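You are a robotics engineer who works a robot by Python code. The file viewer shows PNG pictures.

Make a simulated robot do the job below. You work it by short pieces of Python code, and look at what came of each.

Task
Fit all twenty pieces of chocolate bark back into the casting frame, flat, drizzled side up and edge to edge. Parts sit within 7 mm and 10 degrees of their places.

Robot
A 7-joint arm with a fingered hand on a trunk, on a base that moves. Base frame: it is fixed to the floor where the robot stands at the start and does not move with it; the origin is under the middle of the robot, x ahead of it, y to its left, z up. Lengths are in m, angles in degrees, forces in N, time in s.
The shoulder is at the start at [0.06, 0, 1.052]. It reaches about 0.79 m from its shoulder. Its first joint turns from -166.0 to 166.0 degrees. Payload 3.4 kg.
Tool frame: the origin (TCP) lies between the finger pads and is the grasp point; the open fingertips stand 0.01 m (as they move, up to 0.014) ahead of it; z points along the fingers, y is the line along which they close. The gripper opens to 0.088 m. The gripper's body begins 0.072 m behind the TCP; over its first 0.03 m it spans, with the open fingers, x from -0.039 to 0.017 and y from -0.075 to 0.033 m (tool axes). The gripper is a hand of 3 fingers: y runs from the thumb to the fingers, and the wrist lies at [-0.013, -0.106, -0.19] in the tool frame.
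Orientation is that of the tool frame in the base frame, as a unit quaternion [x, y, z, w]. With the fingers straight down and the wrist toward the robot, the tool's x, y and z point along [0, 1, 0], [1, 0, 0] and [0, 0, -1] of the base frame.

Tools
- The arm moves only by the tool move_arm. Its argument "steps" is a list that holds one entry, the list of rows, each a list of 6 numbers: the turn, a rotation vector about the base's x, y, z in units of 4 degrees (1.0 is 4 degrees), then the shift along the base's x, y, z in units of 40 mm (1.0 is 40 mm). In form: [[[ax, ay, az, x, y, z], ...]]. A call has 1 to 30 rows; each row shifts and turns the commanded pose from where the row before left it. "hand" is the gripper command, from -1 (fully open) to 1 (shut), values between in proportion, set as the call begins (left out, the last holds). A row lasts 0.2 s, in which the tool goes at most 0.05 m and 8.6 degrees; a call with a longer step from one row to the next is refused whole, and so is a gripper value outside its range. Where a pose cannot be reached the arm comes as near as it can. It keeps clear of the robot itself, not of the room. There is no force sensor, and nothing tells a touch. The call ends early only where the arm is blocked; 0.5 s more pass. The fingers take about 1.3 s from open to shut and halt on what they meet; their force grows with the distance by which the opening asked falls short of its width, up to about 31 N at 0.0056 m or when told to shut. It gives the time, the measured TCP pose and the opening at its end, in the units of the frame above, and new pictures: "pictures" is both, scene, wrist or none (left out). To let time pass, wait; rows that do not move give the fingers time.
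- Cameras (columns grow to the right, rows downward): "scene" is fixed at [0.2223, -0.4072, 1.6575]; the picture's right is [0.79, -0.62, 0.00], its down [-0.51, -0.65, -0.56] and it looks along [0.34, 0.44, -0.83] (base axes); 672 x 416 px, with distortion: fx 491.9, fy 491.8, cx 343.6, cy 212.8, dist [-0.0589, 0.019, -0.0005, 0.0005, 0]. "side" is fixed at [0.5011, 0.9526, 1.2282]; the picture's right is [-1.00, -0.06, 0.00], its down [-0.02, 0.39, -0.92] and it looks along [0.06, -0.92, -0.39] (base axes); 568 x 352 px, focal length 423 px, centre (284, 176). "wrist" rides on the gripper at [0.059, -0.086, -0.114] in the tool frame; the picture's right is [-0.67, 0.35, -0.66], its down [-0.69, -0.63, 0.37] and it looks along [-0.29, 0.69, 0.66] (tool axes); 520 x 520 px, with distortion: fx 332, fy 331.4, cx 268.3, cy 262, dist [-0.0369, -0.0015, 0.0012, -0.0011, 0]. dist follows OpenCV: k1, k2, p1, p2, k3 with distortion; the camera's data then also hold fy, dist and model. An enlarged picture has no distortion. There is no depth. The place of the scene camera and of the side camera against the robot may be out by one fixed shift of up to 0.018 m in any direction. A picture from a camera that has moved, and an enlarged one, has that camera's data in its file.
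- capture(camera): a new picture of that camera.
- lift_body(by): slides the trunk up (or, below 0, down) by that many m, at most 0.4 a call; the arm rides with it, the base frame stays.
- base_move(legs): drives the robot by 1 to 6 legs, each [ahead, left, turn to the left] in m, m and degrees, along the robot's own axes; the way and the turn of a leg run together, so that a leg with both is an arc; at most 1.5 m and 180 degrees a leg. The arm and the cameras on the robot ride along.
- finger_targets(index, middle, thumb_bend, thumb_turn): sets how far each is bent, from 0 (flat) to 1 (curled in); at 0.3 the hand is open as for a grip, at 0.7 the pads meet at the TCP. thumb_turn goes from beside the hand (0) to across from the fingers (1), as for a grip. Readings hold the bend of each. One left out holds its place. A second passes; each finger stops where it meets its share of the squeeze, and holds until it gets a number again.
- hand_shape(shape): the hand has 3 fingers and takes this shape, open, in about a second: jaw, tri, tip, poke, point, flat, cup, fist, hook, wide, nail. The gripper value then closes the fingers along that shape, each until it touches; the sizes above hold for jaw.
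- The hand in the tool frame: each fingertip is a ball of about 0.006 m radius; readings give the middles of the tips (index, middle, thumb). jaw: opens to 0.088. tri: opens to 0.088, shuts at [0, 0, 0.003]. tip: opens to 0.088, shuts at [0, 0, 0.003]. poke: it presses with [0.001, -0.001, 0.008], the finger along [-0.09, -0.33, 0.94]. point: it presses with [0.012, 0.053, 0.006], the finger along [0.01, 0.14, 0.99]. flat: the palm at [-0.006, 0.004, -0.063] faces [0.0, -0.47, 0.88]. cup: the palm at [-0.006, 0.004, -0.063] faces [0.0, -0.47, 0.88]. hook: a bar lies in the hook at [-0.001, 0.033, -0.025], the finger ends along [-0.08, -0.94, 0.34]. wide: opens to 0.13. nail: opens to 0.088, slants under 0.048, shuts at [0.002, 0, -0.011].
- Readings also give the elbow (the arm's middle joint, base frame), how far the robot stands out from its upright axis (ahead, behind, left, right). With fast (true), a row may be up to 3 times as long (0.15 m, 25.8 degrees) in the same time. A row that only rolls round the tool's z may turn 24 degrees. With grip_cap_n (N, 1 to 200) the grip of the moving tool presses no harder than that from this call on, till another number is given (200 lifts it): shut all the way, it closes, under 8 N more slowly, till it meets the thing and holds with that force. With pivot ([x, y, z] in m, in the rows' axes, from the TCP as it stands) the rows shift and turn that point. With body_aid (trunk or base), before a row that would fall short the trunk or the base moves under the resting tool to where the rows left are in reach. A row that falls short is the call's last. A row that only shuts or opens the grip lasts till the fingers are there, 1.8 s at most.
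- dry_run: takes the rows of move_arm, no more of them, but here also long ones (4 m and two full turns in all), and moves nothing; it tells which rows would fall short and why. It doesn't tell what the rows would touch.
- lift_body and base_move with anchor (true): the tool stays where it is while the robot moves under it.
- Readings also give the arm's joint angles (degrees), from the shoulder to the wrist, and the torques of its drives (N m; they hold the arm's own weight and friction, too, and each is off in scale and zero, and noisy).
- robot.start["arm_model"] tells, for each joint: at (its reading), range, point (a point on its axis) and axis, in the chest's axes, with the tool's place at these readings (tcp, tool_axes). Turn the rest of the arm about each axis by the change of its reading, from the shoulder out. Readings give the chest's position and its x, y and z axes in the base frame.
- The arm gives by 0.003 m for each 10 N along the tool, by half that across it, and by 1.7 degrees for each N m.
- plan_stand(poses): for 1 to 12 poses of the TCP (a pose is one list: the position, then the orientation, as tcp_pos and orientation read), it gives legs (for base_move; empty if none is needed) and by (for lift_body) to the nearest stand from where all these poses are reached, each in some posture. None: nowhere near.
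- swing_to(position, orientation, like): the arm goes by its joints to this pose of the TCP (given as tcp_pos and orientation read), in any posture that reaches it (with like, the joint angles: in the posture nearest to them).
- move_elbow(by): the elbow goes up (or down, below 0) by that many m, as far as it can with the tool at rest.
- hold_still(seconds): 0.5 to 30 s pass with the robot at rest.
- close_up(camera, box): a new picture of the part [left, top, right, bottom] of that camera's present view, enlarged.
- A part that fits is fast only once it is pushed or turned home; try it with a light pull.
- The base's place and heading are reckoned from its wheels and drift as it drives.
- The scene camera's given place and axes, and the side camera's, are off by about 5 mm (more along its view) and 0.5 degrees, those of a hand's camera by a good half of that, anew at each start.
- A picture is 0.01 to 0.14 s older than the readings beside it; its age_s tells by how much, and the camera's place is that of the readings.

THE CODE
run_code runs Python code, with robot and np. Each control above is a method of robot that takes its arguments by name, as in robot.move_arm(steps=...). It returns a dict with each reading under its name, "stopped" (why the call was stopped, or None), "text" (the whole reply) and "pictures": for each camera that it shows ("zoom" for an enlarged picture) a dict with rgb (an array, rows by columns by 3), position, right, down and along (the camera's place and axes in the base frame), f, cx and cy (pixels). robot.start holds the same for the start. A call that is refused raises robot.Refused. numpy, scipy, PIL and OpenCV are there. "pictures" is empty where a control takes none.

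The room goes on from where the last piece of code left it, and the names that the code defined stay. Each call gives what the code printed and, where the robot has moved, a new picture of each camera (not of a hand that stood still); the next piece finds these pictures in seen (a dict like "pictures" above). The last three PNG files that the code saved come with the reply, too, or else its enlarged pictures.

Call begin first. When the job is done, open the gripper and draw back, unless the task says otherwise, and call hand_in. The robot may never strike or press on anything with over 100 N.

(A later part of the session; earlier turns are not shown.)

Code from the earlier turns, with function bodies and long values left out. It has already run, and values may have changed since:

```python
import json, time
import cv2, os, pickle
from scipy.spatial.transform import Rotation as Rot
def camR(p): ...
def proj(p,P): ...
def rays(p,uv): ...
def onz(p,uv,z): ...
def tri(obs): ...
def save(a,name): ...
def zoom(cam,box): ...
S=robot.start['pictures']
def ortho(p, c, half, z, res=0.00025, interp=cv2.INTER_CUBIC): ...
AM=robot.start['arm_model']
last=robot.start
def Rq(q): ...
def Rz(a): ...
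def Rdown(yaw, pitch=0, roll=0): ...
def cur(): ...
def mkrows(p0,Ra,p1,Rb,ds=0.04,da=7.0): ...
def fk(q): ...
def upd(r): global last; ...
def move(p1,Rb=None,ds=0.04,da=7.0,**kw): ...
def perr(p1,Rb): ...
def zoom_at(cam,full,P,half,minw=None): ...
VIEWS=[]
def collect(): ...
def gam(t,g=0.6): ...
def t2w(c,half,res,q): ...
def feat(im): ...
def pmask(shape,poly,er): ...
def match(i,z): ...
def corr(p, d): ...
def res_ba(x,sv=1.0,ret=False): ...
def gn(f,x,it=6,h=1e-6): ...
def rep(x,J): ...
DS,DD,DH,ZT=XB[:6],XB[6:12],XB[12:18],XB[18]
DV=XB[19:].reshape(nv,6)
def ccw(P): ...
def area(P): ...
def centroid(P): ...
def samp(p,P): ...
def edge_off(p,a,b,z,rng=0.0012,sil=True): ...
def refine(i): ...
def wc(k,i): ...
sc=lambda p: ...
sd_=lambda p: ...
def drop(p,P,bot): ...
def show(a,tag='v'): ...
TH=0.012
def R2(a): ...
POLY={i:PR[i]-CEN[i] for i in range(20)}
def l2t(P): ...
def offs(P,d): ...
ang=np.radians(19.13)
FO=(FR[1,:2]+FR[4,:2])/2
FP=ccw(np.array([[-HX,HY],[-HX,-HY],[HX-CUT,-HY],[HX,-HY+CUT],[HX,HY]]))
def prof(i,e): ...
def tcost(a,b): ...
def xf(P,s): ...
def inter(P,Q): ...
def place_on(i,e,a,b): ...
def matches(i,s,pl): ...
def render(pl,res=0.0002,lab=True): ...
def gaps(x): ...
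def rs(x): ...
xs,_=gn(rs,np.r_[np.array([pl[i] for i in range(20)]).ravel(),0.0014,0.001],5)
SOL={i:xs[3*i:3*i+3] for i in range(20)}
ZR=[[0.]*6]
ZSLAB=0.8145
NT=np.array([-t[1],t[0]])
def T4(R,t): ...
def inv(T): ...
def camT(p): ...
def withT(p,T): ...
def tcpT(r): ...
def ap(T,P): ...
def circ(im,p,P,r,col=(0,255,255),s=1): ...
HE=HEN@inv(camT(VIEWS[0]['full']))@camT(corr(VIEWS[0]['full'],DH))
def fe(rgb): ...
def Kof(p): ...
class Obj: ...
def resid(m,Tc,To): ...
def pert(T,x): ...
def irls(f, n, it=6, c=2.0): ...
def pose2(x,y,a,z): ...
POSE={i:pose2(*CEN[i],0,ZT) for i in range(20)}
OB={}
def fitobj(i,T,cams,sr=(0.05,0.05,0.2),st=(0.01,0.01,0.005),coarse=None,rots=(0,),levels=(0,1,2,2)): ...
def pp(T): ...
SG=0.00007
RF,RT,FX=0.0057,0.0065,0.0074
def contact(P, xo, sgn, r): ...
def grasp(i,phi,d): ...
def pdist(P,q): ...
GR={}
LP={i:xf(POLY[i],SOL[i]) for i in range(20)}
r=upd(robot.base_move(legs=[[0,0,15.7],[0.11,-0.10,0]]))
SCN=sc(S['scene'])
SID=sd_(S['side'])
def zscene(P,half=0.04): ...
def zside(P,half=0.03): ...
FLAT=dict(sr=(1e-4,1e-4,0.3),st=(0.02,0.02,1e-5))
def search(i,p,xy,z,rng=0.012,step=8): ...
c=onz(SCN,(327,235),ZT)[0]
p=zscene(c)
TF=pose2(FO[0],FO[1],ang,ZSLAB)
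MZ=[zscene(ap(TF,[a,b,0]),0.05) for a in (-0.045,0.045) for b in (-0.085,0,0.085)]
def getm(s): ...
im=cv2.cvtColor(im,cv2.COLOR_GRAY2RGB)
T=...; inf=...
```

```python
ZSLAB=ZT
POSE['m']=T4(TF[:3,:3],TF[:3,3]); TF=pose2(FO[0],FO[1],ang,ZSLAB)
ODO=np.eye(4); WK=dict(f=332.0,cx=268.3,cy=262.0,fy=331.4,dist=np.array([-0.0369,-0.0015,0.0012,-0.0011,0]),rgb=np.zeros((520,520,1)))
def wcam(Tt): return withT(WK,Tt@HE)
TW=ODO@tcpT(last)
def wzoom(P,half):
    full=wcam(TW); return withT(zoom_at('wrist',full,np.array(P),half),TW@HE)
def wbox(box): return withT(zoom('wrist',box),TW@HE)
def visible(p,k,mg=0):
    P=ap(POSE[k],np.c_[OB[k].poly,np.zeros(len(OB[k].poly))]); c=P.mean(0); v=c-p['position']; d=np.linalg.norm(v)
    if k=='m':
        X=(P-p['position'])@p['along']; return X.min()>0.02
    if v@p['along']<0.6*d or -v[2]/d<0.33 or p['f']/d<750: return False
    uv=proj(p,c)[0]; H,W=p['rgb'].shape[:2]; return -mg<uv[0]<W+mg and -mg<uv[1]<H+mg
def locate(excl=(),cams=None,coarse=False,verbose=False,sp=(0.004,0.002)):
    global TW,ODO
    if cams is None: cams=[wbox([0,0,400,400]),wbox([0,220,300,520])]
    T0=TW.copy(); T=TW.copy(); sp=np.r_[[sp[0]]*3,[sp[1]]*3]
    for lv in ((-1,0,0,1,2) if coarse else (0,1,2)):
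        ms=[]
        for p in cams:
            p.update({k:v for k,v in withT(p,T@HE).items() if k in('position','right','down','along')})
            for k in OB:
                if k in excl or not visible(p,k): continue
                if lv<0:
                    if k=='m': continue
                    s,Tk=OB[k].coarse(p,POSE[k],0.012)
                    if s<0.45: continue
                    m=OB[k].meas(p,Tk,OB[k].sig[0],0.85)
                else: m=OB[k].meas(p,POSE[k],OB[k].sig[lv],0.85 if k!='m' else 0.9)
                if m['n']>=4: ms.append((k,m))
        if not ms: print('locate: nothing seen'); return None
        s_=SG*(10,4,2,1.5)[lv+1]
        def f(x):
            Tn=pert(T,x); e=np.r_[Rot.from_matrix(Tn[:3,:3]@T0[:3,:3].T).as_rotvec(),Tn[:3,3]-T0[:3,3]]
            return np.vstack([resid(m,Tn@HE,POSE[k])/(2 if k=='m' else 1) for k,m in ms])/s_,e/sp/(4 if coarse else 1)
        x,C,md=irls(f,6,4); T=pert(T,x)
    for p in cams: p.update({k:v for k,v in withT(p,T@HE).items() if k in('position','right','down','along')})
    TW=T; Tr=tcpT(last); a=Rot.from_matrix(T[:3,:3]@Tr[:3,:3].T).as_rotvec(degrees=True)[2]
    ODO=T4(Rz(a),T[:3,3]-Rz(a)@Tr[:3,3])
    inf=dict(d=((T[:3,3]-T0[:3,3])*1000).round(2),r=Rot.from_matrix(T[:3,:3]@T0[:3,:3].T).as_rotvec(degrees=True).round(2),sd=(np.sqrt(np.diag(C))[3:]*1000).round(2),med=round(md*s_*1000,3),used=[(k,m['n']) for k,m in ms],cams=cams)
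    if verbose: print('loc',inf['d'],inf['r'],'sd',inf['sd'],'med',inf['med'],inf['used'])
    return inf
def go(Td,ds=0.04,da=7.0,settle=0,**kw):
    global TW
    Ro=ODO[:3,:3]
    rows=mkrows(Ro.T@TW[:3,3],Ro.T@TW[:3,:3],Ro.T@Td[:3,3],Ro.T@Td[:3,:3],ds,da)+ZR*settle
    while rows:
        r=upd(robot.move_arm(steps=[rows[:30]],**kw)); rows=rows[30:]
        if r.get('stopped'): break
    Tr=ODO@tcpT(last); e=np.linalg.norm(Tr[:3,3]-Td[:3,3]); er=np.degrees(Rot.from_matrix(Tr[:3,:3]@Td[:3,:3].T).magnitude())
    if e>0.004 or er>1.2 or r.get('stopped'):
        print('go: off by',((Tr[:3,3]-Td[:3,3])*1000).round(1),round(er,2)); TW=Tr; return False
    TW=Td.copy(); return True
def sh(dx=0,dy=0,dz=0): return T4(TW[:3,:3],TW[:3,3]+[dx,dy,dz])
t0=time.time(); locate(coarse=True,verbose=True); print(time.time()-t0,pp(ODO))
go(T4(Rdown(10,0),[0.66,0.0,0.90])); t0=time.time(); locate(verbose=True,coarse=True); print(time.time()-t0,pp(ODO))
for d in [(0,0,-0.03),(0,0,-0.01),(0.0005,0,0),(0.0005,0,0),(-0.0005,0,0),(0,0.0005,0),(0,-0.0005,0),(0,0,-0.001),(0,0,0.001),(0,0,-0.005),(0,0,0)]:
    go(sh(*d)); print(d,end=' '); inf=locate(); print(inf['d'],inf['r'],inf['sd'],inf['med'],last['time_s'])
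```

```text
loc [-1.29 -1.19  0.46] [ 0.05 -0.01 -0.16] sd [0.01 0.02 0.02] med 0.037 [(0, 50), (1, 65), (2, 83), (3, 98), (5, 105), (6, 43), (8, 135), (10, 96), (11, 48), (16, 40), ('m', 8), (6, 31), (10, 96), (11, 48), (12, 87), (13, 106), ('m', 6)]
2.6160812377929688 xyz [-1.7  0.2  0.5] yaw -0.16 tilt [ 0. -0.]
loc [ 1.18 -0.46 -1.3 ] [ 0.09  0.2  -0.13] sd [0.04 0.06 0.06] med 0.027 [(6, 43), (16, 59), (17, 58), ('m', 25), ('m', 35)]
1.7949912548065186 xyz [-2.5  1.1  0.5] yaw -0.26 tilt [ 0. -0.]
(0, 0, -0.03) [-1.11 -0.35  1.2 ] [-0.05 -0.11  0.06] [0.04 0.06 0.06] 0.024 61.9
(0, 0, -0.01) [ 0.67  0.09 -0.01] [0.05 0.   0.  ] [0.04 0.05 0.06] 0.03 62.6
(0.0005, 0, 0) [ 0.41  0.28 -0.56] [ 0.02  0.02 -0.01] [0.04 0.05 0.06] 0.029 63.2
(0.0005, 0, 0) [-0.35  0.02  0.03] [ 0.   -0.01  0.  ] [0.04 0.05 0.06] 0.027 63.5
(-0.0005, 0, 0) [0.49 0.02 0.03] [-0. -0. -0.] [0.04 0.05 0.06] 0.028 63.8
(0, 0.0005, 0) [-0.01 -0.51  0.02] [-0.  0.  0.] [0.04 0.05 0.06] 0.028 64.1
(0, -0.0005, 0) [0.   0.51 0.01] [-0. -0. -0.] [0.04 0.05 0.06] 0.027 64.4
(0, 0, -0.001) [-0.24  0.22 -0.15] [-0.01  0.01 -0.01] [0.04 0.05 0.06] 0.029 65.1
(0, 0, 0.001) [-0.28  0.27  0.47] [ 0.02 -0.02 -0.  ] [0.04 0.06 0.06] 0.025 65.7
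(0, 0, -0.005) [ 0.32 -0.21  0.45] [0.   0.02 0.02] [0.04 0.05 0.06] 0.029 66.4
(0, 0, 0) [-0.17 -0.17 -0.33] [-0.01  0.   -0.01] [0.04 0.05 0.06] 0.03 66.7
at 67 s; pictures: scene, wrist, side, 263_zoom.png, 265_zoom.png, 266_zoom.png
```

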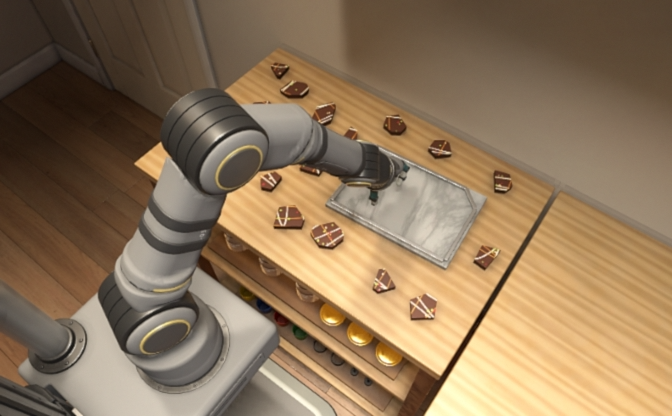

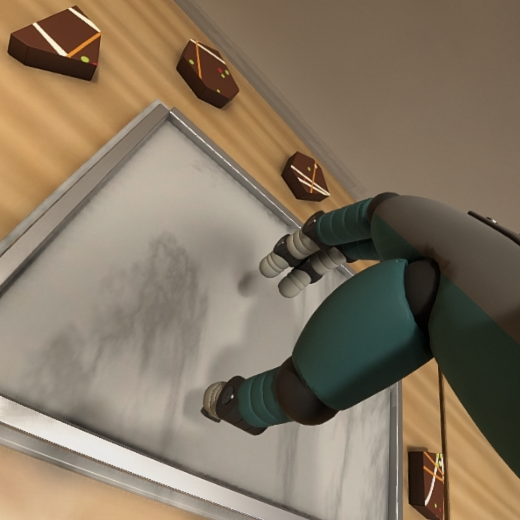

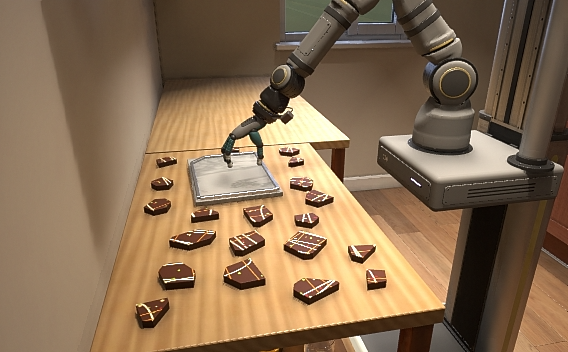

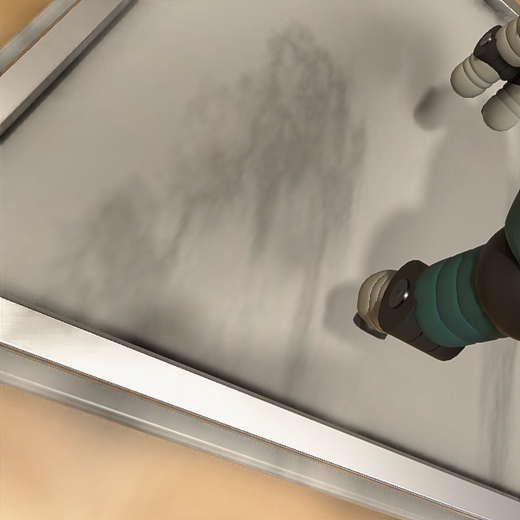

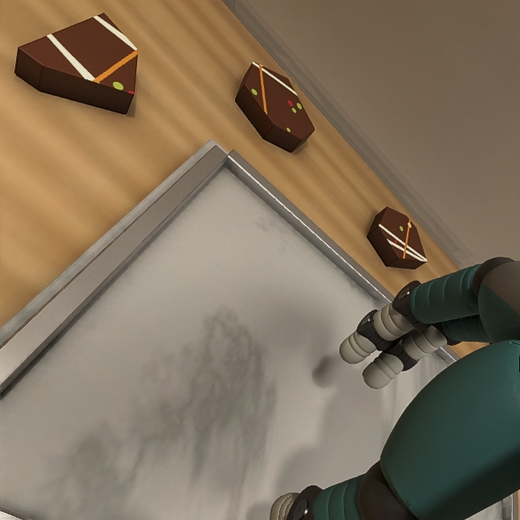

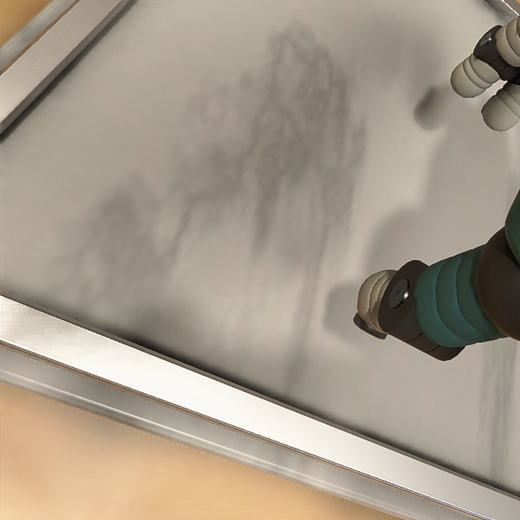

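```python
def still(s=0.5,**kw): return upd(robot.hold_still(seconds=s))
still(1.0); inf=locate(); print(inf['d'],inf['r'])
for d in [(0.0005,0,0),(0.0005,0,0),(-0.0005,0,0),(-0.0003,0,0),(0,0.0005,0),(0,-0.0005,0),(0,0.0002,0),(0,0,-0.001),(0,0,0.001),(0,0,0.01),(0,0,-0.005),(0,0,-0.005),(0.003,0,0),(-0.003,0,0)]:
    go(sh(*d)); still(0.8); inf=locate(); print(d,inf['d'],inf['r'],last['time_s'],end=' | '); still(1.0); inf=locate(); print(inf['d'])
```

```text
[ 0.03 -0.13  0.06] [-0.01 -0.   -0.01]
(0.0005, 0, 0) [-0.5   0.01 -0.  ] [-0. -0.  0.] 68.8 | [-0.01  0.   -0.01]
(0.0005, 0, 0) [ 0.67  0.45 -0.24] [-0.   -0.01 -0.  ] 71.1 | [ 0.01 -0.02  0.01]
(-0.0005, 0, 0) [-0.35 -0.48 -0.25] [0.   0.01 0.01] 73.5 | [-0.   -0.01 -0.  ]
(-0.0003, 0, 0) [ 0.3   0.02 -0.  ] [ 0. -0.  0.] 75.5 | [-0.   -0.02  0.01]
(0, 0.0005, 0) [-0.23 -0.22  0.77] [ 0.01 -0.    0.01] 77.9 | [-0.01  0.   -0.01]
(0, -0.0005, 0) [ 0.01  0.5  -0.  ] [-0. -0.  0.] 79.9 | [-0.  0. -0.]
(0, 0.0002, 0) [-0.01 -0.19  0.01] [-0.  0. -0.] 82.0 | [ 0.   -0.   -0.01]
(0, 0, -0.001) [ 0.57 -0.33 -0.26] [-0. -0. -0.] 84.4 | [0.   0.01 0.01]
(0, 0, 0.001) [-0.3   0.29 -0.19] [-0.01  0.   -0.01] 86.6 | [ 0.01  0.01 -0.01]
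(0, 0, 0.01) [-0.93 -0.76  0.43] [ 0.   -0.01 -0.  ] 89.0 | [-0.   -0.01 -0.01]
(0, 0, -0.005) [ 0.09  0.04 -0.16] [-0.01  0.    0.01] 91.6 | [ 0.01 -0.01  0.  ]
(0, 0, -0.005) [0.73 0.6  0.67] [-0.  0. -0.] 94.1 | [ 0.   -0.02 -0.01]
(0.003, 0, 0) [-0.08 -0.7  -0.44] [-0.01 -0.01 -0.01] 96.5 | [-0.25  0.23 -0.31]
(-0.003, 0, 0) [ 0.58  0.74 -0.22] [-0.    0.    0.01] 98.8 | [-0.   -0.02 -0.  ]
at 100 s; pictures: scene, wrist, side, 365_zoom.png, 367_zoom.png, 368_zoom.png
```

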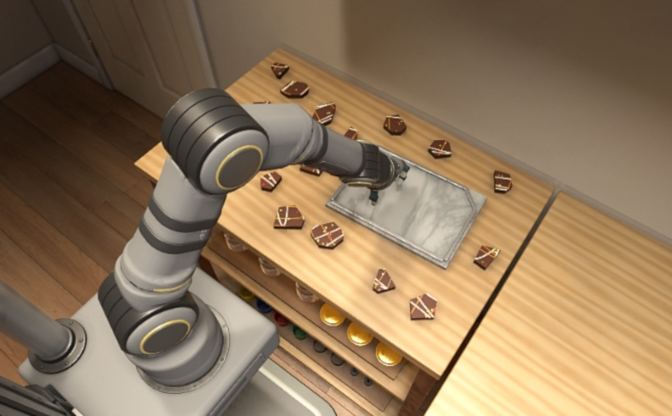

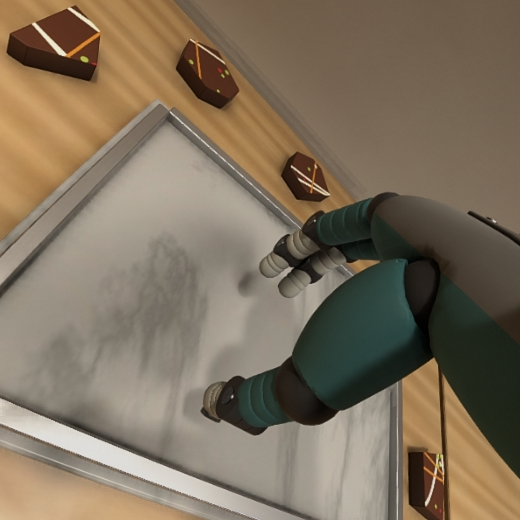

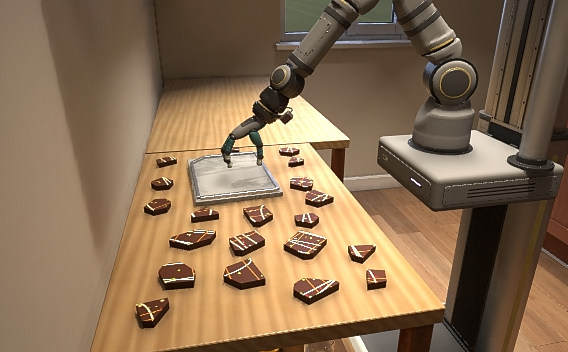

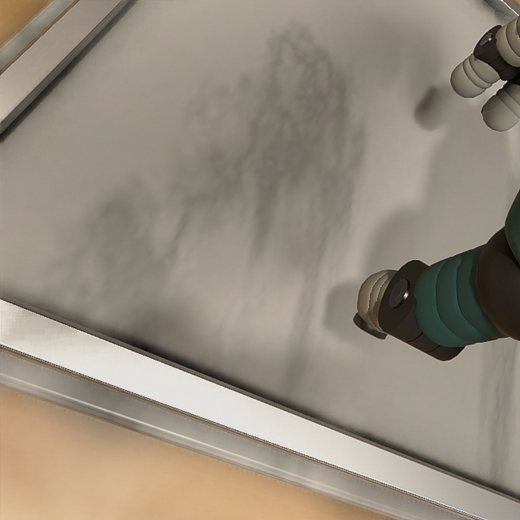

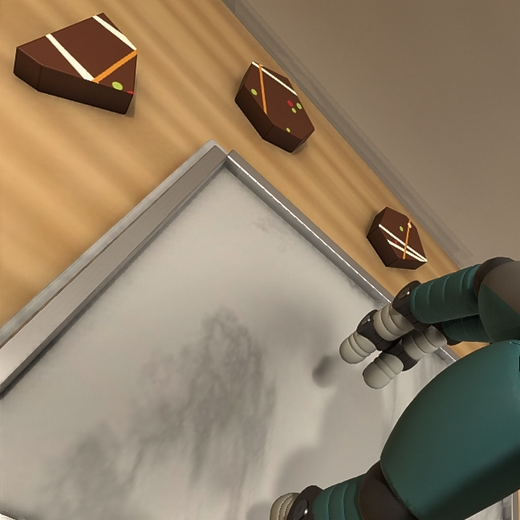

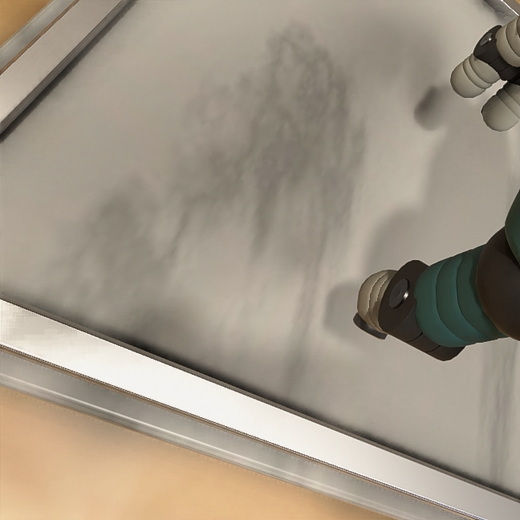

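```python
def rs2(x):
    g1,g2=gaps(x); return np.r_[g1-0.00155,(g2-0.0012)*1.5]*1000
xs2,_=gn(rs2,xs,5); g1,g2=gaps(xs2); print('gaps',g1.mean(),g1.std(),g1.min(),g2.mean(),g2.min(), 'max shift',np.abs(xs2[:60]-xs[:60]).reshape(20,3).max(0))
LAY={i:xs2[3*i:3*i+3] for i in range(20)}
TGT={i:TF@pose2(*LAY[i],TH) for i in range(20)}
TT=np.array([-NT[1],NT[0]]); NA=15.73
wrap=lambda a:(a+180)%360-180
yawof=lambda T:np.degrees(np.arctan2(T[1,0],T[0,0]))
for i in range(20):
    n0,n1=POSE[i][:2,3]@NT,TGT[i][:2,3]@NT; s=f'{i} n {n0:.2f}>{n1:.2f}:'
    for g in GR[i]:
        a,b=wrap(g['phi']+yawof(POSE[i])-NA),wrap(g['phi']+yawof(TGT[i])-NA)
        ok=lambda n,a:abs(a)<=125 and n-0.106*np.cos(np.radians(a))<0.76
        if g['cost']<27 and abs(b)<=125: s+=f" [{g['phi']} {a:.0f}{'' if ok(n0,a) else '!'}>{b:.0f}{'' if ok(n1,b) else '!'} c{g['cost']:.0f} w{g['w']*1000:.0f} {g['nb']}]".replace(', ',',')
    print(s)
```

```text
gaps 0.0014987490703535606 0.00021295420422028842 0.0010926242354639517 0.0011901430445175579 0.0007523962176005927 max shift [0.00075481 0.00080068 0.00390854]
0 n 0.83>0.60: [34 18>-77 c20 w44 [6,19]]
1 n 0.79>0.66: [102 86!>-87 c2 w54 [11]] [-136 -152!>35 c11 w48 [3,15,19]] [-78 -94!>93 c17 w55 [11,14,15]] [70 54>-119 c22 w50 [15,19]] [-158 -174!>13 c26 w51 [3,15,19]]
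2 n 0.69>0.73: [-60 -76>93 c11 w57 [3,10]] [120 104>-87 c11 w57 [3,10]] [-136 -152!>17 c19 w52 [15]] [-166 178!>-13 c26 w56 [16]]
3 n 0.77>0.72: [-52 -68>-42 c2 w43 [15]] [-108 -124!>-98 c20 w56 [2]] [70 54>80 c21 w55 [2]]
4 n 0.59>0.71: [134 118>-79 c11 w43 [10,18]] [-42 -58>105 c25 w42 [5,9,10,18]] [-112 -128!>35 c26 w46 [9,13]] [-66 -82>81 c27 w42 [9,10,18]]
5 n 0.67>0.66: [132 116>10 c7 w44 [8,18]] [30 14>-92 c8 w59 [13]] [-148 -164!>90 c8 w59 [13]]
6 n 0.74>0.60: [-50 -66>23 c25 w30 [17]] [-78 -94>-5 c25 w31 [14,17]]
7 n 0.48>0.73: [-4 -20>93 c1 w29 [9]] [178 162!>-85 c3 w29 [9]] [-90 -106>7 c18 w34 [18]]
8 n 0.57>0.61: [152 136!>5 c2 w58 [5]] [-124 -140!>89 c6 w64 [12]] [56 40>-91 c7 w64 [12]]
9 n 0.48>0.74: [-98 -114>-13 c26 w37 [18]]
10 n 0.63>0.72: [-150 -166!>-80 c3 w47 [2,4]] [28 12>98 c3 w47 [2,4]] [-50 -66>20 c22 w60 [16]] [-80 -96>-10 c25 w66 [13]]
11 n 0.54>0.65: [-174 170!>87 c25 w45 [1,16,17]] [112 96>13 c26 w36 [14,15,16]]
12 n 0.49>0.60: [128 112>81 c5 w56 [6,8]] [56 40>9 c6 w49 [13]] [-52 -68>-99 c21 w56 [6,8,17]] [30 14>-17 c22 w51 [13,17]]
13 n 0.51>0.66: [-4 -17>16 c4 w55 [4,12]] [52 39>72 c15 w53 [5,17]] [-114 -127!>-94 c17 w52 [5,16,17]] [-62 -75>-42 c21 w62 [8,10,16]] [-136 -149!>-116 c22 w54 [5,17]] [78 65>98 c22 w54 [5,16]] [28 15>48 c24 w55 [4,5,17]] [-26 -39>-6 c24 w57 [4,10,12]]
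14 n 0.49>0.62: [-2 -18>-113 c21 w37 [0,17]]
15 n 0.49>0.69: [-46 -62>36 c9 w45 [1,2]] [-118 -134!>-36 c14 w43 [3,11]] [-88 -104>-6 c25 w46 [2,3,11]] [42 26>124 c26 w45 [3,11,16]]
16 n 0.84>0.68: [56 40>106 c9 w53 [13,15]] [-8 -24>42 c11 w45 [10,11]] [-126 -142!>-76 c18 w53 [2,11,13,15]] [-104 -120!>-54 c18 w54 [2,13,15]] [-78 -94!>-28 c26 w52 [2,15,17]] [-50 -66!>0 c27 w49 [2,10,17]]
17 n 0.84>0.63: [-124 -140!>122 c7 w44 [11,12]] [52 36>-62 c15 w44 [11,12,14,16]] [-178 166!>68 c18 w48 [13,14]] [78 62!>-36 c18 w44 [11,12,16]] [142 126!>28 c23 w46 [6,13,16]]
18 n 0.83>0.70: [-42 -58!>21 c6 w34 [5,7]] [36 20>99 c7 w48 [4]] [-144 -160!>-81 c20 w49 [4,5]] [-66 -82!>-3 c27 w35 [5,7,9]]
19 n 0.65>0.61: [-76 -92>-82 c7 w31 [0]] [106 90>100 c8 w31 [0]] [22 6>16 c16 w45 [1]]
at 100 s; pictures: none, as the robot has not moved
```

```python
RNG=np.array(AM['range'])
def basepose():
    x,y,h=last['robot x, y, heading']; T=ODO@pose2(x,y,np.radians(h),0); return T[:2,3]@NT,T[:2,3]@TT,yawof(T)
def wdist(Tt,n,t):
    w=ap(Tt,[-0.013,-0.106,-0.19]); s=np.r_[(n+0.06)*NT+t*TT,last['chest position'][2]]; return np.linalg.norm(w-s)
def margin(Ts,n,t): return min(min(0.560-wdist(T,n,t),(wdist(T,n,t)-0.26)*0.5) for T in Ts)
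def base_to(n,t):
    global TW
    n0,t0,h=basepose(); d=R2(np.radians(h)).T@((n-n0)*NT+(t-t0)*TT); dh=NA-h
    assert n<=0.142 and TW[2,3]>0.865
    legs=[[float(d[0]),float(d[1]),0.0]]
    if abs(dh)>1.0: legs.append([0,0,float(dh)])
    upd(robot.base_move(legs=legs)); still(0.5); TW=ODO@tcpT(last)
    inf=locate(excl=HELD,coarse=True); print('base',np.round(basepose(),3),None if inf is None else (inf['d'],inf['med'],len(inf['used'])))
HELD=[]
def hval(w): return float(np.clip(1-w/0.044,-1,1))
def gpose(i,g,dz=-0.0005,T=None):
    T=POSE[i] if T is None else T
    return T4(Rdown(yawof(T)+g['phi']),ap(T,np.r_[g['c'],0])+[0,0,dz])
def up(T,dz): return T4(T[:3,:3],T[:3,3]+[0,0,dz])
def dry(Td):
    Ro=ODO[:3,:3]; rows=mkrows(Ro.T@TW[:3,3],Ro.T@TW[:3,:3],Ro.T@Td[:3,3],Ro.T@Td[:3,:3])
    d=robot.dry_run(steps=[rows[:30]]); ok='every row is in reach' in d['text']
    if not ok: print(d['text'][:600])
    return ok
g=GR[13][0]; print(g['phi'],g['w'])
Tp,Tq=gpose(13,g),gpose(13,g,T=TGT[13])
print([(round(t,2),round(margin([Tp,Tq],0.13,t),3)) for t in np.arange(-0.5,0.2,0.05)])
go(sh(dz=0.06)); base_to(0.13,0.05)
print(last['joint angles'],last['stands out'])
```

```text
-4 0.05491769700348601
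[(np.float64(-0.5), np.float64(0.092)), (np.float64(-0.45), np.float64(0.07)), (np.float64(-0.4), np.float64(0.05)), (np.float64(-0.35), np.float64(0.03)), (np.float64(-0.3), np.float64(0.013)), (np.float64(-0.25), np.float64(-0.002)), (np.float64(-0.2), np.float64(-0.013)), (np.float64(-0.15), np.float64(-0.02)), (np.float64(-0.1), np.float64(-0.022)), (np.float64(-0.05), np.float64(-0.017)), (np.float64(-0.0), np.float64(-0.008)), (np.float64(0.05), np.float64(0.006)), (np.float64(0.1), np.float64(0.022)), (np.float64(0.15), np.float64(0.037))]
base [ 0.128  0.05  15.98 ] (array([-1.89, -1.37,  1.83]), np.float64(0.037), 9)
[-0.3, 19.4, -14.7, 113.1, 38.5, 14.0, -41.0] [0.586, 0.277, 0.272, 0.28]
at 103 s; pictures: scene, wrist, side, 373_zoom.png, 374_zoom.png
```

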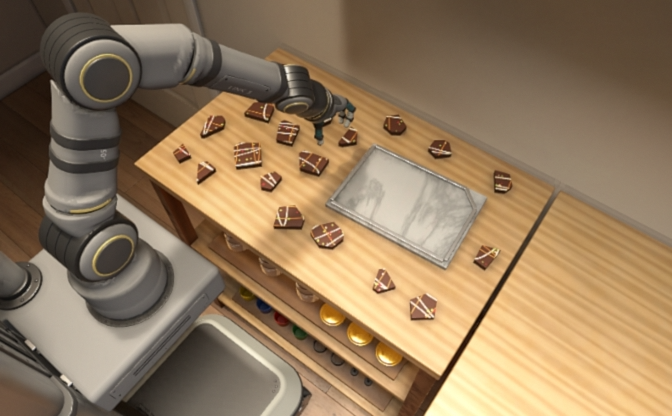

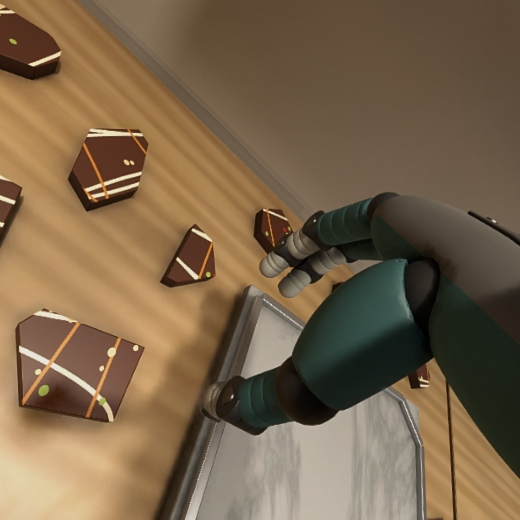

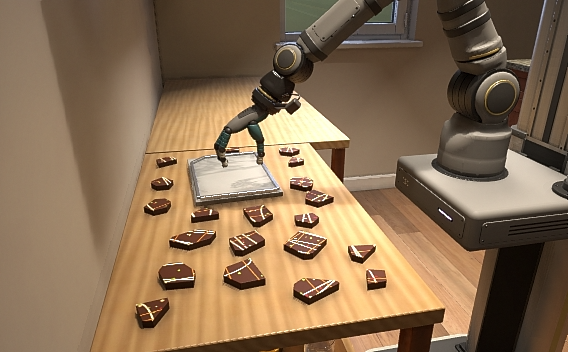

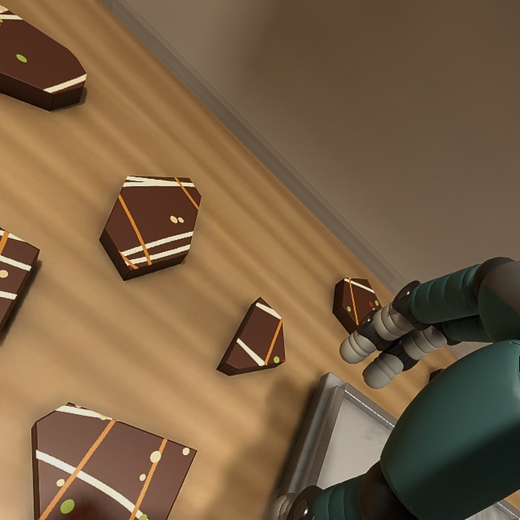

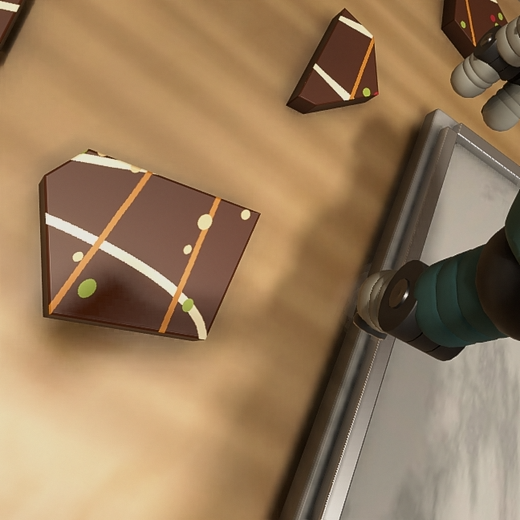

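```python
def inhand_cams(): return [wbox([150,220,370,440])]
def look(i,coarse=0.006,flat=True,cams=None,rots=(0,)):
    if cams is None: cams=[wzoom(POSE[i][:3,3],0.045)]
    T,inf=fitobj(i,POSE[i],cams,coarse=coarse,rots=rots,**(FLAT if flat else {}))
    return T,inf
def three(P,half=0.05):
    a=zscene(P,half*0.6); b=zside(P,half*0.6); c=wbox([130,200,390,460])
    f=lambda p:cv2.resize(p['rgb'],(int(p['rgb'].shape[1]*400/p['rgb'].shape[0]),400),interpolation=cv2.INTER_AREA)
    return np.hstack([f(a)[:,73:573],f(b)[:,73:573],f(c)])
i=13
H=up(gpose(i,g),0.035)
if dry(H):
    go(H,hand=hval(g['w']+0.014)); still()
    locate(excl=[i],coarse=True,verbose=True)
    T,inf=look(i); print(pp(inv(POSE[i])@T),inf['n'],inf['tot'],inf['sc']); POSE[i]=T
    go(up(gpose(i,g),0.004),ds=0.015); still(); locate(verbose=True)
    print(pp(inv(gpose(i,g))@TW),last['fingertips'],last['opening'],last['joint angles'])
    show(three(POSE[i][:3,3]))
```

```text
loc [-0.95  0.   -1.18] [0.2  0.13 0.2 ] sd [0.03 0.02 0.03] med 0.022 [(6, 27), (10, 76), (12, 34), (16, 59), ('m', 85), (12, 32)]
xyz [-0. -0. -0.] yaw 0.01 tilt [-0.  0.] [99] 106 0.9228245417277018
loc [1.   0.62 1.09] [-0.18 -0.25 -0.34] sd [0.03 0.02 0.04] med 0.042 [(12, 34), (13, 85), ('m', 52), (12, 24), (13, 84)]
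xyz [ 0.7  1.  -5.1] yaw 0.34 tilt [-0.17  0.25] [[0.0084, 0.0398, 0.0032], [-0.0085, 0.0396, 0.0034], [0.0, -0.0412, 0.0018]] 0.0683 [32.8, 19.6, -4.3, 139.1, 138.8, 19.1, -155.0]
at 108 s; pictures: scene, wrist, side, v0010.png
```

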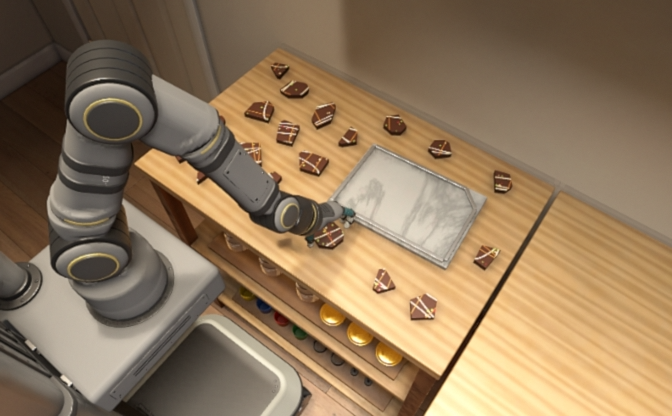

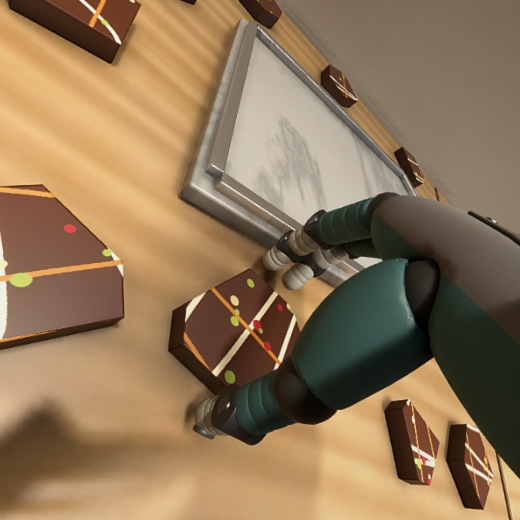

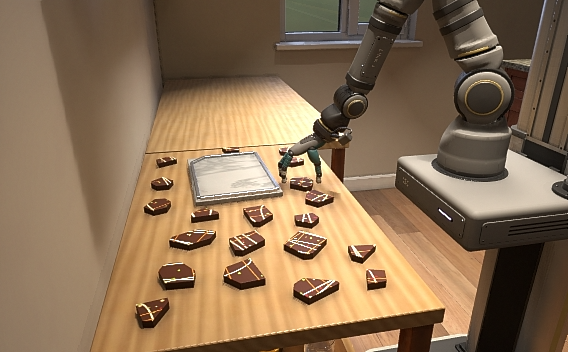

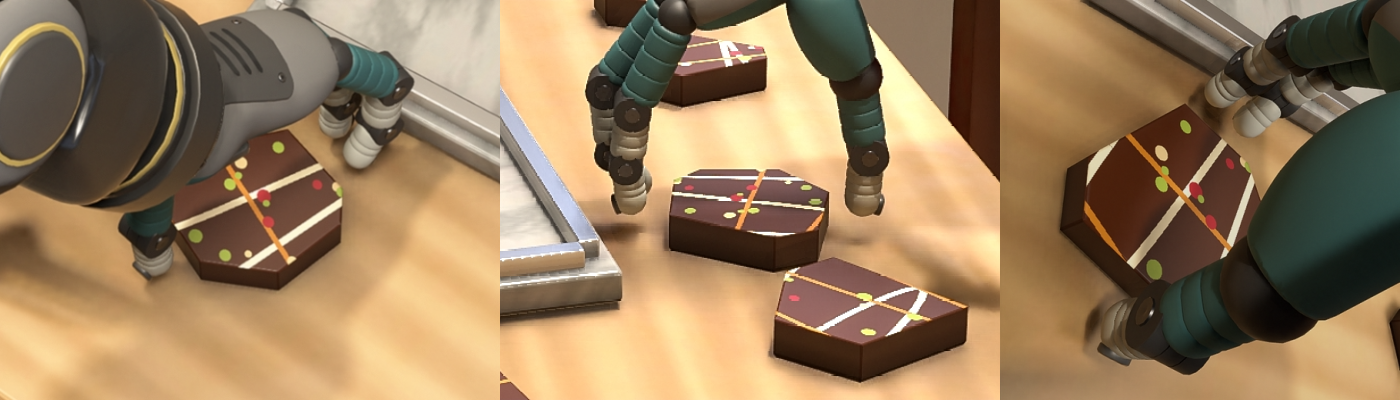

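```python
def werr(Td): return ((TW[:3,3]-Td[:3,3])*1000).round(2),Rot.from_matrix(TW[:3,:3]@Td[:3,:3].T).as_rotvec(degrees=True).round(2)
Gp=gpose(i,g)
for k in range(3):
    go(Gp); still(); locate(); e,r_=werr(Gp); print(e,r_)
    if np.abs(e).max()<0.5: break
r=upd(robot.move_arm(steps=[ZR],hand=1.0,grip_cap_n=6)); still(); print(r['text'])
locate(excl=[i],verbose=True)
T,inf=look(i,flat=False,cams=inhand_cams()+[zscene(POSE[i][:3,3]),zside(POSE[i][:3,3])]); print(pp(inv(POSE[i])@T),inf['n'],inf['tot'],inf['sc']); POSE[i]=T
print(last['fingertips'],last['opening']); print('tips in piece frame',(ap(inv(T)@TW,last['fingertips'])*1000).round(1))
show(three(POSE[i][:3,3]))
```

```text
[-0.26  0.49  0.37] [0.14 0.07 0.17]
time_s: 110.3
tcp_pos: [0.5246, 0.0127, 0.814]
orientation: [0.715, 0.699, 0.0, 0.0]
opening: 0.0517
shape: tri
bend: [0.47, 0.47, 0.46, 0.99]
fingertips: [[0.0068, 0.031, 0.0032], [-0.0063, 0.0305, 0.0028], [-0.0001, -0.033, 0.0031]]
joint angles: [33.4, 20.7, -4.1, 138.7, 137.6, 19.6, -154.5]
joint torques: [0.14, -7.02, 0.06, -2.96, 0.07, 0.44, 0.04]
elbow: [0.2898, 0.0606, 1.2847]
joints allow a turn about the tool's z of: [10.0, -210.0]
trunk travel left (down, up): [-0.525, 0.065]
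robot x, y, heading: [0.1124, 0.0838, 16.2]
stands out: [0.43, 0.277, 0.272, 0.28]
chest position: [0.1147, 0.0831, 1.0512]
chest axes: [[0.9613, 0.2756, 0.0004], [-0.2756, 0.9613, -0.0002], [-0.0005, 0.0001, 1.0]]
loc [ 0.02 -0.02  0.03] [ 0.02  0.02 -0.01] sd [0.05 0.02 0.09] med 0.026 [(12, 35), ('m', 89), (12, 24)]
xyz [-1.   0.1  0. ] yaw -0.12 tilt [-0.07  0.  ] [80, 75, 101] 106 0.7462369071112739
[[0.0068, 0.031, 0.0032], [-0.0063, 0.0305, 0.0028], [-0.0001, -0.033, 0.0031]] 0.0516
tips in piece frame [[ 32.    5.2  -3.4]
 [ 30.7  -7.9  -3. ]
 [-32.3   2.4  -3.1]]
at 111 s; pictures: scene, wrist, side, v0011.png
```

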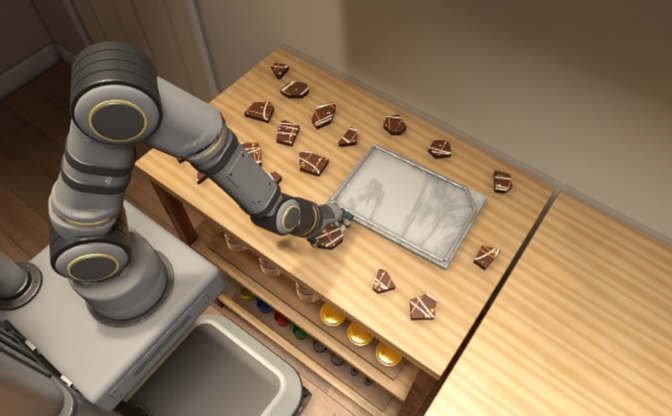

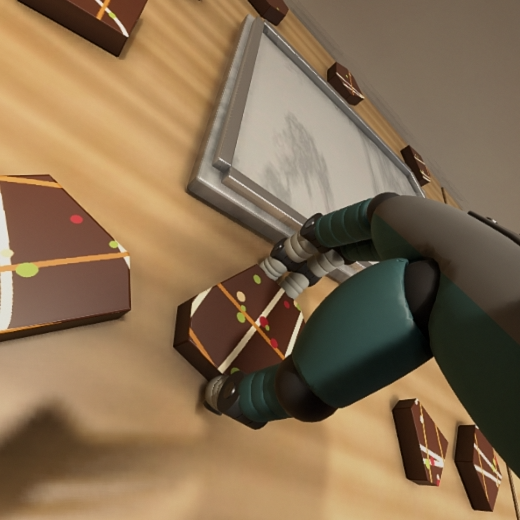

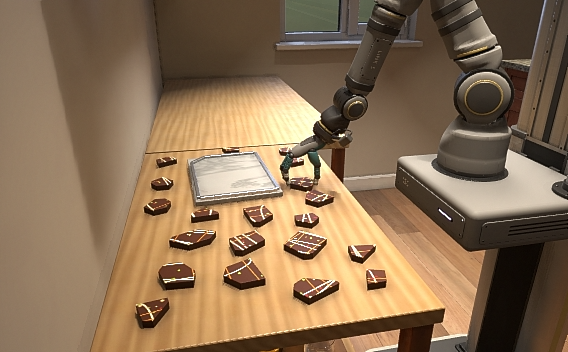

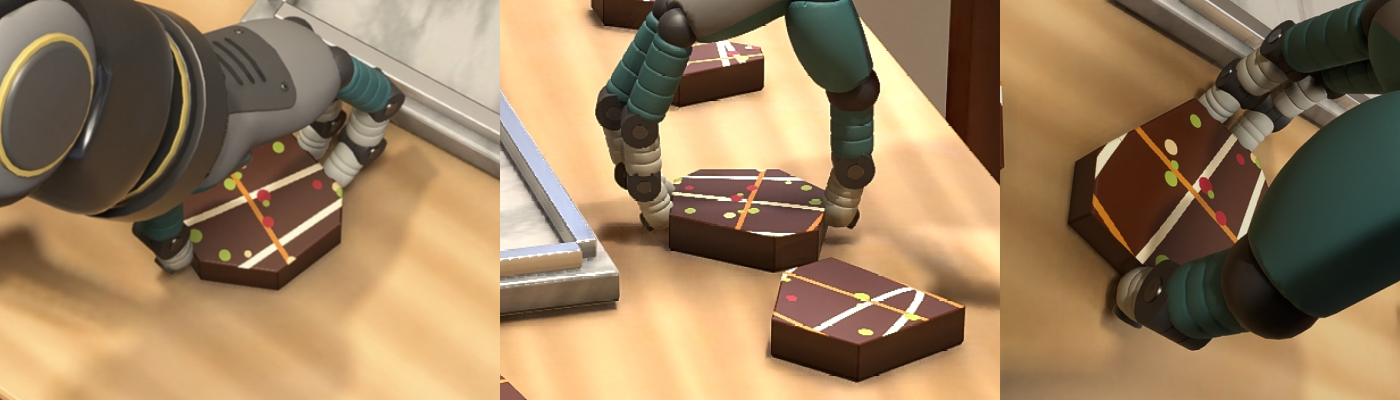

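```python
def held(i,verbose=True,coarse=0.004,ext=True):
    # locate the hand, then the held piece; updates INH
    global INH
    li=locate(excl=[i]); POSE[i]=TW@INH
    cams=inhand_cams()
    if ext: cams+= [zscene(POSE[i][:3,3]),zside(POSE[i][:3,3])]
    T,inf=fitobj(i,POSE[i],cams,coarse=coarse,rots=(-3,0,3) if coarse else (0,))
    if verbose: print('held: slip',pp(inv(POSE[i])@T),inf['n'],'/',inf['tot'],'sd',(inf['sd'][3:]*1000).round(2),'med',round(inf['med']*1000,3),'| loc',None if li is None else (li['d'],li['sd']))
    POSE[i]=T; INH=inv(TW)@T
    return T,inf
INH=inv(TW)@POSE[i]; HELD=[i]
go(sh(dz=0.008),ds=0.004); still()
T,inf=held(i); print(pp(T),last['opening'],last['fingertips'])
still(5); T,inf=held(i); print(pp(T))
r=upd(robot.move_arm(steps=[ZR],hand=hval(g['w']+0.004))); still(); print(last['opening'],last['fingertips'])
locate(excl=[i],verbose=True)
POSE[i]=pose2(T[0,3],T[1,3],np.radians(yawof(T)),ZT); T2,inf=look(i,cams=inhand_cams()); print('release shift',pp(inv(POSE[i])@T2),inf['n']); POSE[i]=T2; HELD=[]
show(three(POSE[i][:3,3]))
```

```text
held: slip xyz [-0.4 -0.4 -0.1] yaw 1.10 tilt [-0.3   1.25] [81, 77, 103] / 106 sd [0.01 0.01 0.01] med 0.045 | loc (array([-0.54, -0.51, -0.49]), array([0.05, 0.02, 0.09]))
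xyz [521.3   8.8 822. ] yaw 3.31 tilt [-0.48  1.19] 0.0524 [[0.0068, 0.0301, 0.0029], [-0.0063, 0.0305, 0.0028], [-0.0011, -0.0328, 0.003]]
held: slip xyz [ 0.2  0.2 -0.1] yaw -0.41 tilt [ 0.49 -1.38] [81, 74, 101] / 106 sd [0.01 0.01 0.01] med 0.039 | loc (array([ 0.02, -0.  ,  0.06]), array([0.05, 0.02, 0.09]))
xyz [521.5   8.9 822. ] yaw 2.89 tilt [ 0.12 -0.12]
0.0591 [[0.0078, 0.035, 0.0027], [-0.0064, 0.035, 0.0041], [0.0001, -0.0358, 0.0027]]
loc [-0.02  0.02  0.13] [-0.  0. -0.] sd [0.05 0.02 0.09] med 0.025 [(12, 35), ('m', 89), (12, 24)]
release shift xyz [ 0.9  1.4 -0. ] yaw -0.11 tilt [-0.  0.] [88]
at 119 s; pictures: scene, wrist, side, v0012.png
```

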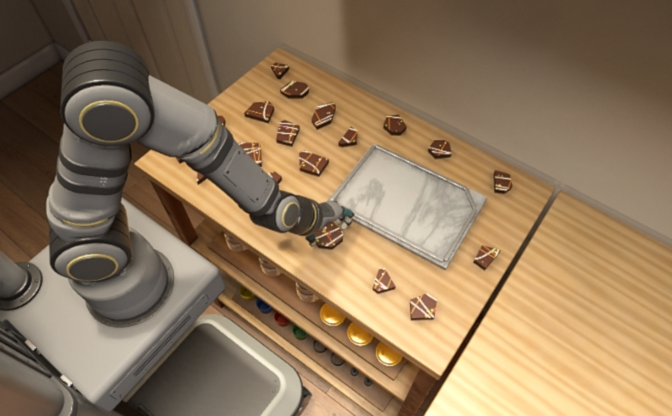

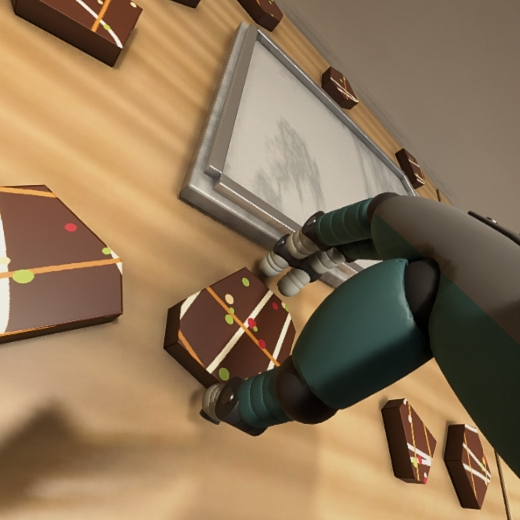

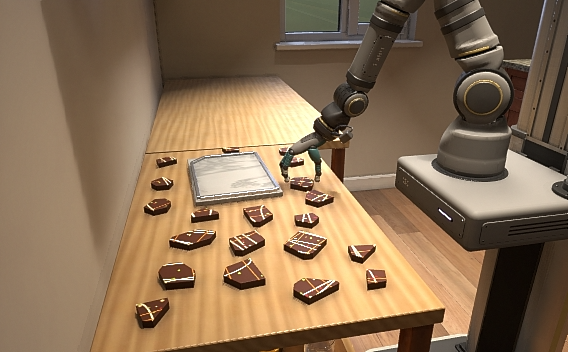

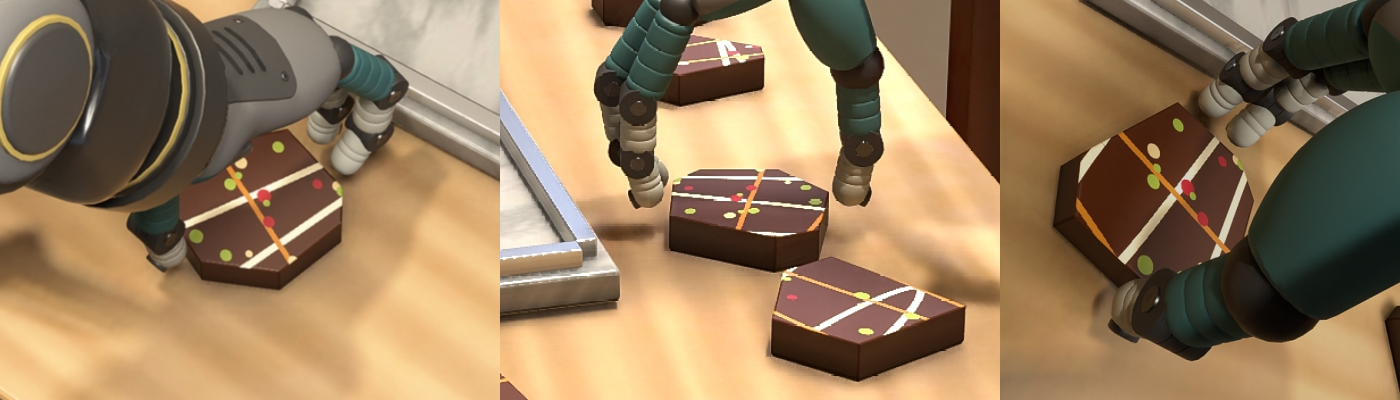

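```python
def hand(h,cap=None,wait=0.5):
    kw={} if cap is None else dict(grip_cap_n=cap)
    r=upd(robot.move_arm(steps=[ZR],hand=float(h),**kw))
    if wait: still(wait)
    return r
def flatpose(T,z): return pose2(T[0,3],T[1,3],np.radians(yawof(T)),z)
def intool(T0,T1):
    d=TW[:3,:3].T@(T1[:3,3]-T0[:3,3]); return f"tool x {d[0]*1000:.2f} y {d[1]*1000:.2f} yaw {wrap(yawof(T1)-yawof(T0)):.2f}"
def trial(cap,cap2,extra,dz=0.0,lift=0.008):
    global INH,HELD
    hand(hval(g['w']+0.010),wait=0)
    Gp=gpose(i,g,dz=dz); go(Gp,ds=0.008); still(); locate(); T0=POSE[i].copy()
    hand(1,cap); INH=inv(TW)@POSE[i]; HELD=[i]; T,inf=held(i,False,ext=False); s=f'cap {cap} grip {intool(T0,T)} op {last["opening"]}'
    go(sh(dz=lift),ds=0.004); still(1.0); T1,inf=held(i,False); s+=f' | lifted z {(T1[2,3]-ZT)*1000:.1f} tilt {np.degrees(T1[:2,2]).round(1)}'
    if cap2:
        hand(1,cap2,1.0); T2,inf=held(i,False); s+=f' | cap2 {intool(T1,T2)} z {(T2[2,3]-ZT)*1000:.1f} tilt {np.degrees(T2[:2,2]).round(1)} op {last["opening"]}'; T1=T2
    hand(hval(g['w']+extra)); HELD=[]; locate(excl=[i]); POSE[i]=flatpose(T1,ZT); T3,inf=look(i,cams=inhand_cams()); POSE[i]=T3
    print(s,'| release',intool(T1,T3))
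trial(3,None,0.004)
trial(3,None,0.025)
trial(5,1.5,0.004)
show(np.zeros((8,8,3)))
```

```text
cap 3 grip tool x -0.42 y -0.92 yaw -0.37 op 0.0523 | lifted z 7.2 tilt [ 0.2 -0.5] | release tool x 1.14 y 0.76 yaw 0.34
cap 3 grip tool x -0.11 y -0.08 yaw -0.08 op 0.0525 | lifted z 8.2 tilt [ 0.2 -1. ] | release tool x -1.59 y -0.06 yaw -0.46
cap 5 grip tool x -0.21 y -0.89 yaw 0.09 op 0.0524 | lifted z 8.3 tilt [-0.6  1.3] | cap2 tool x -0.04 y -0.20 yaw -0.35 z 8.1 tilt [-0.4  0.4] op 0.0529 | release tool x -2.19 y -1.34 yaw -2.26
at 143 s; pictures: scene, wrist, side, v0013.png
```

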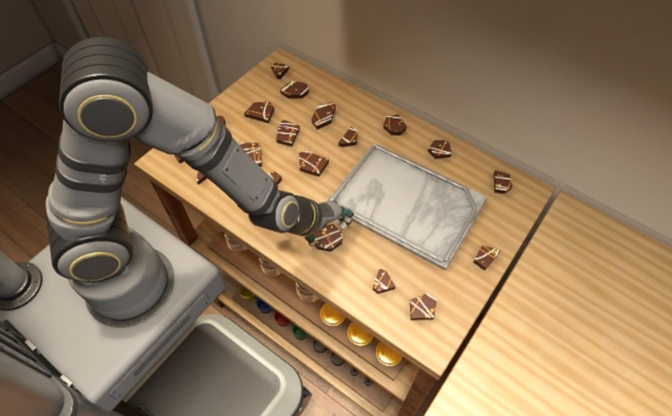

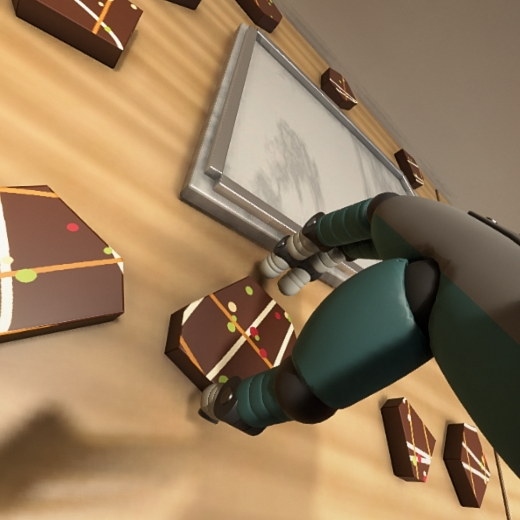

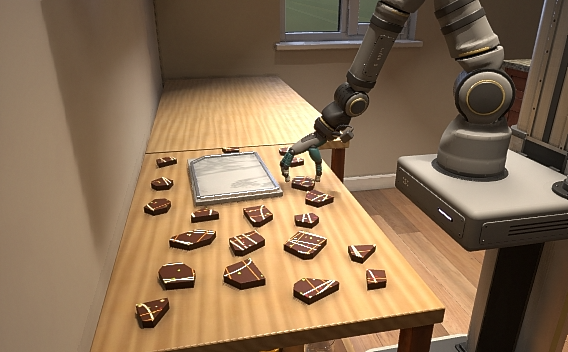

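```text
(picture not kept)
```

```python
go(sh(dz=0.02)); hand(hval(0.024)); locate()
print(last['fingertips'])
Gt=T4(TW[:3,:3],POSE[i][:3,3]+[0,0,0.012]); go(Gt,ds=0.008); still(); locate()
def tq(n=4):
    a=[still(0.5)['joint torques'] for _ in range(n)]; return np.mean(a,0)
q0=tq()
for k in range(5):
    go(sh(dz=-0.001)); q=tq(); locate(excl=[i]); T,inf=look(i,cams=inhand_cams(),coarse=0.003)
    print('tcp above top',round((TW[2,3]-ZT)*1000,2),'dq',(q-q0).round(2),'piece',intool(POSE[i],T),inf['n'],np.array(last['fingertips'])[:,2]); POSE[i]=T
    if TW[2,3]-ZT<0.0072: break
show(three(POSE[i][:3,3]))
```

```text
[[0.0071, 0.0176, 0.0043], [-0.0077, 0.0175, 0.0028], [0.0, -0.0189, 0.003]]
tcp above top 11.36 dq [-0.18 -0.09 -0.06 -0.01  0.01 -0.01 -0.01] piece tool x -0.01 y -0.01 yaw -0.06 [46] [0.0043 0.0028 0.003 ]
tcp above top 10.15 dq [-0.13 -0.09 -0.04  0.08  0.    0.01 -0.  ] piece tool x 0.03 y 0.01 yaw 0.04 [46] [0.0043 0.0028 0.003 ]
tcp above top 9.5 dq [ 0.02  1.01 -0.11  0.65 -0.06 -0.28 -0.03] piece tool x -0.21 y -0.10 yaw 0.03 [43] [0.0025 0.0037 0.0028]
tcp above top 9.77 dq [ 0.05  1.21 -0.06  1.12 -0.1  -0.43 -0.06] piece tool x -0.06 y -0.08 yaw 0.02 [43] [0.0036 0.0037 0.0033]
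tcp above top 9.17 dq [-0.29  2.12  0.2   1.67 -0.15 -0.54 -0.05] piece tool x 0.24 y -0.05 yaw 0.03 [45] [0.0027 0.0037 0.0014]
at 161 s; pictures: scene, wrist, side, v0014.png
```

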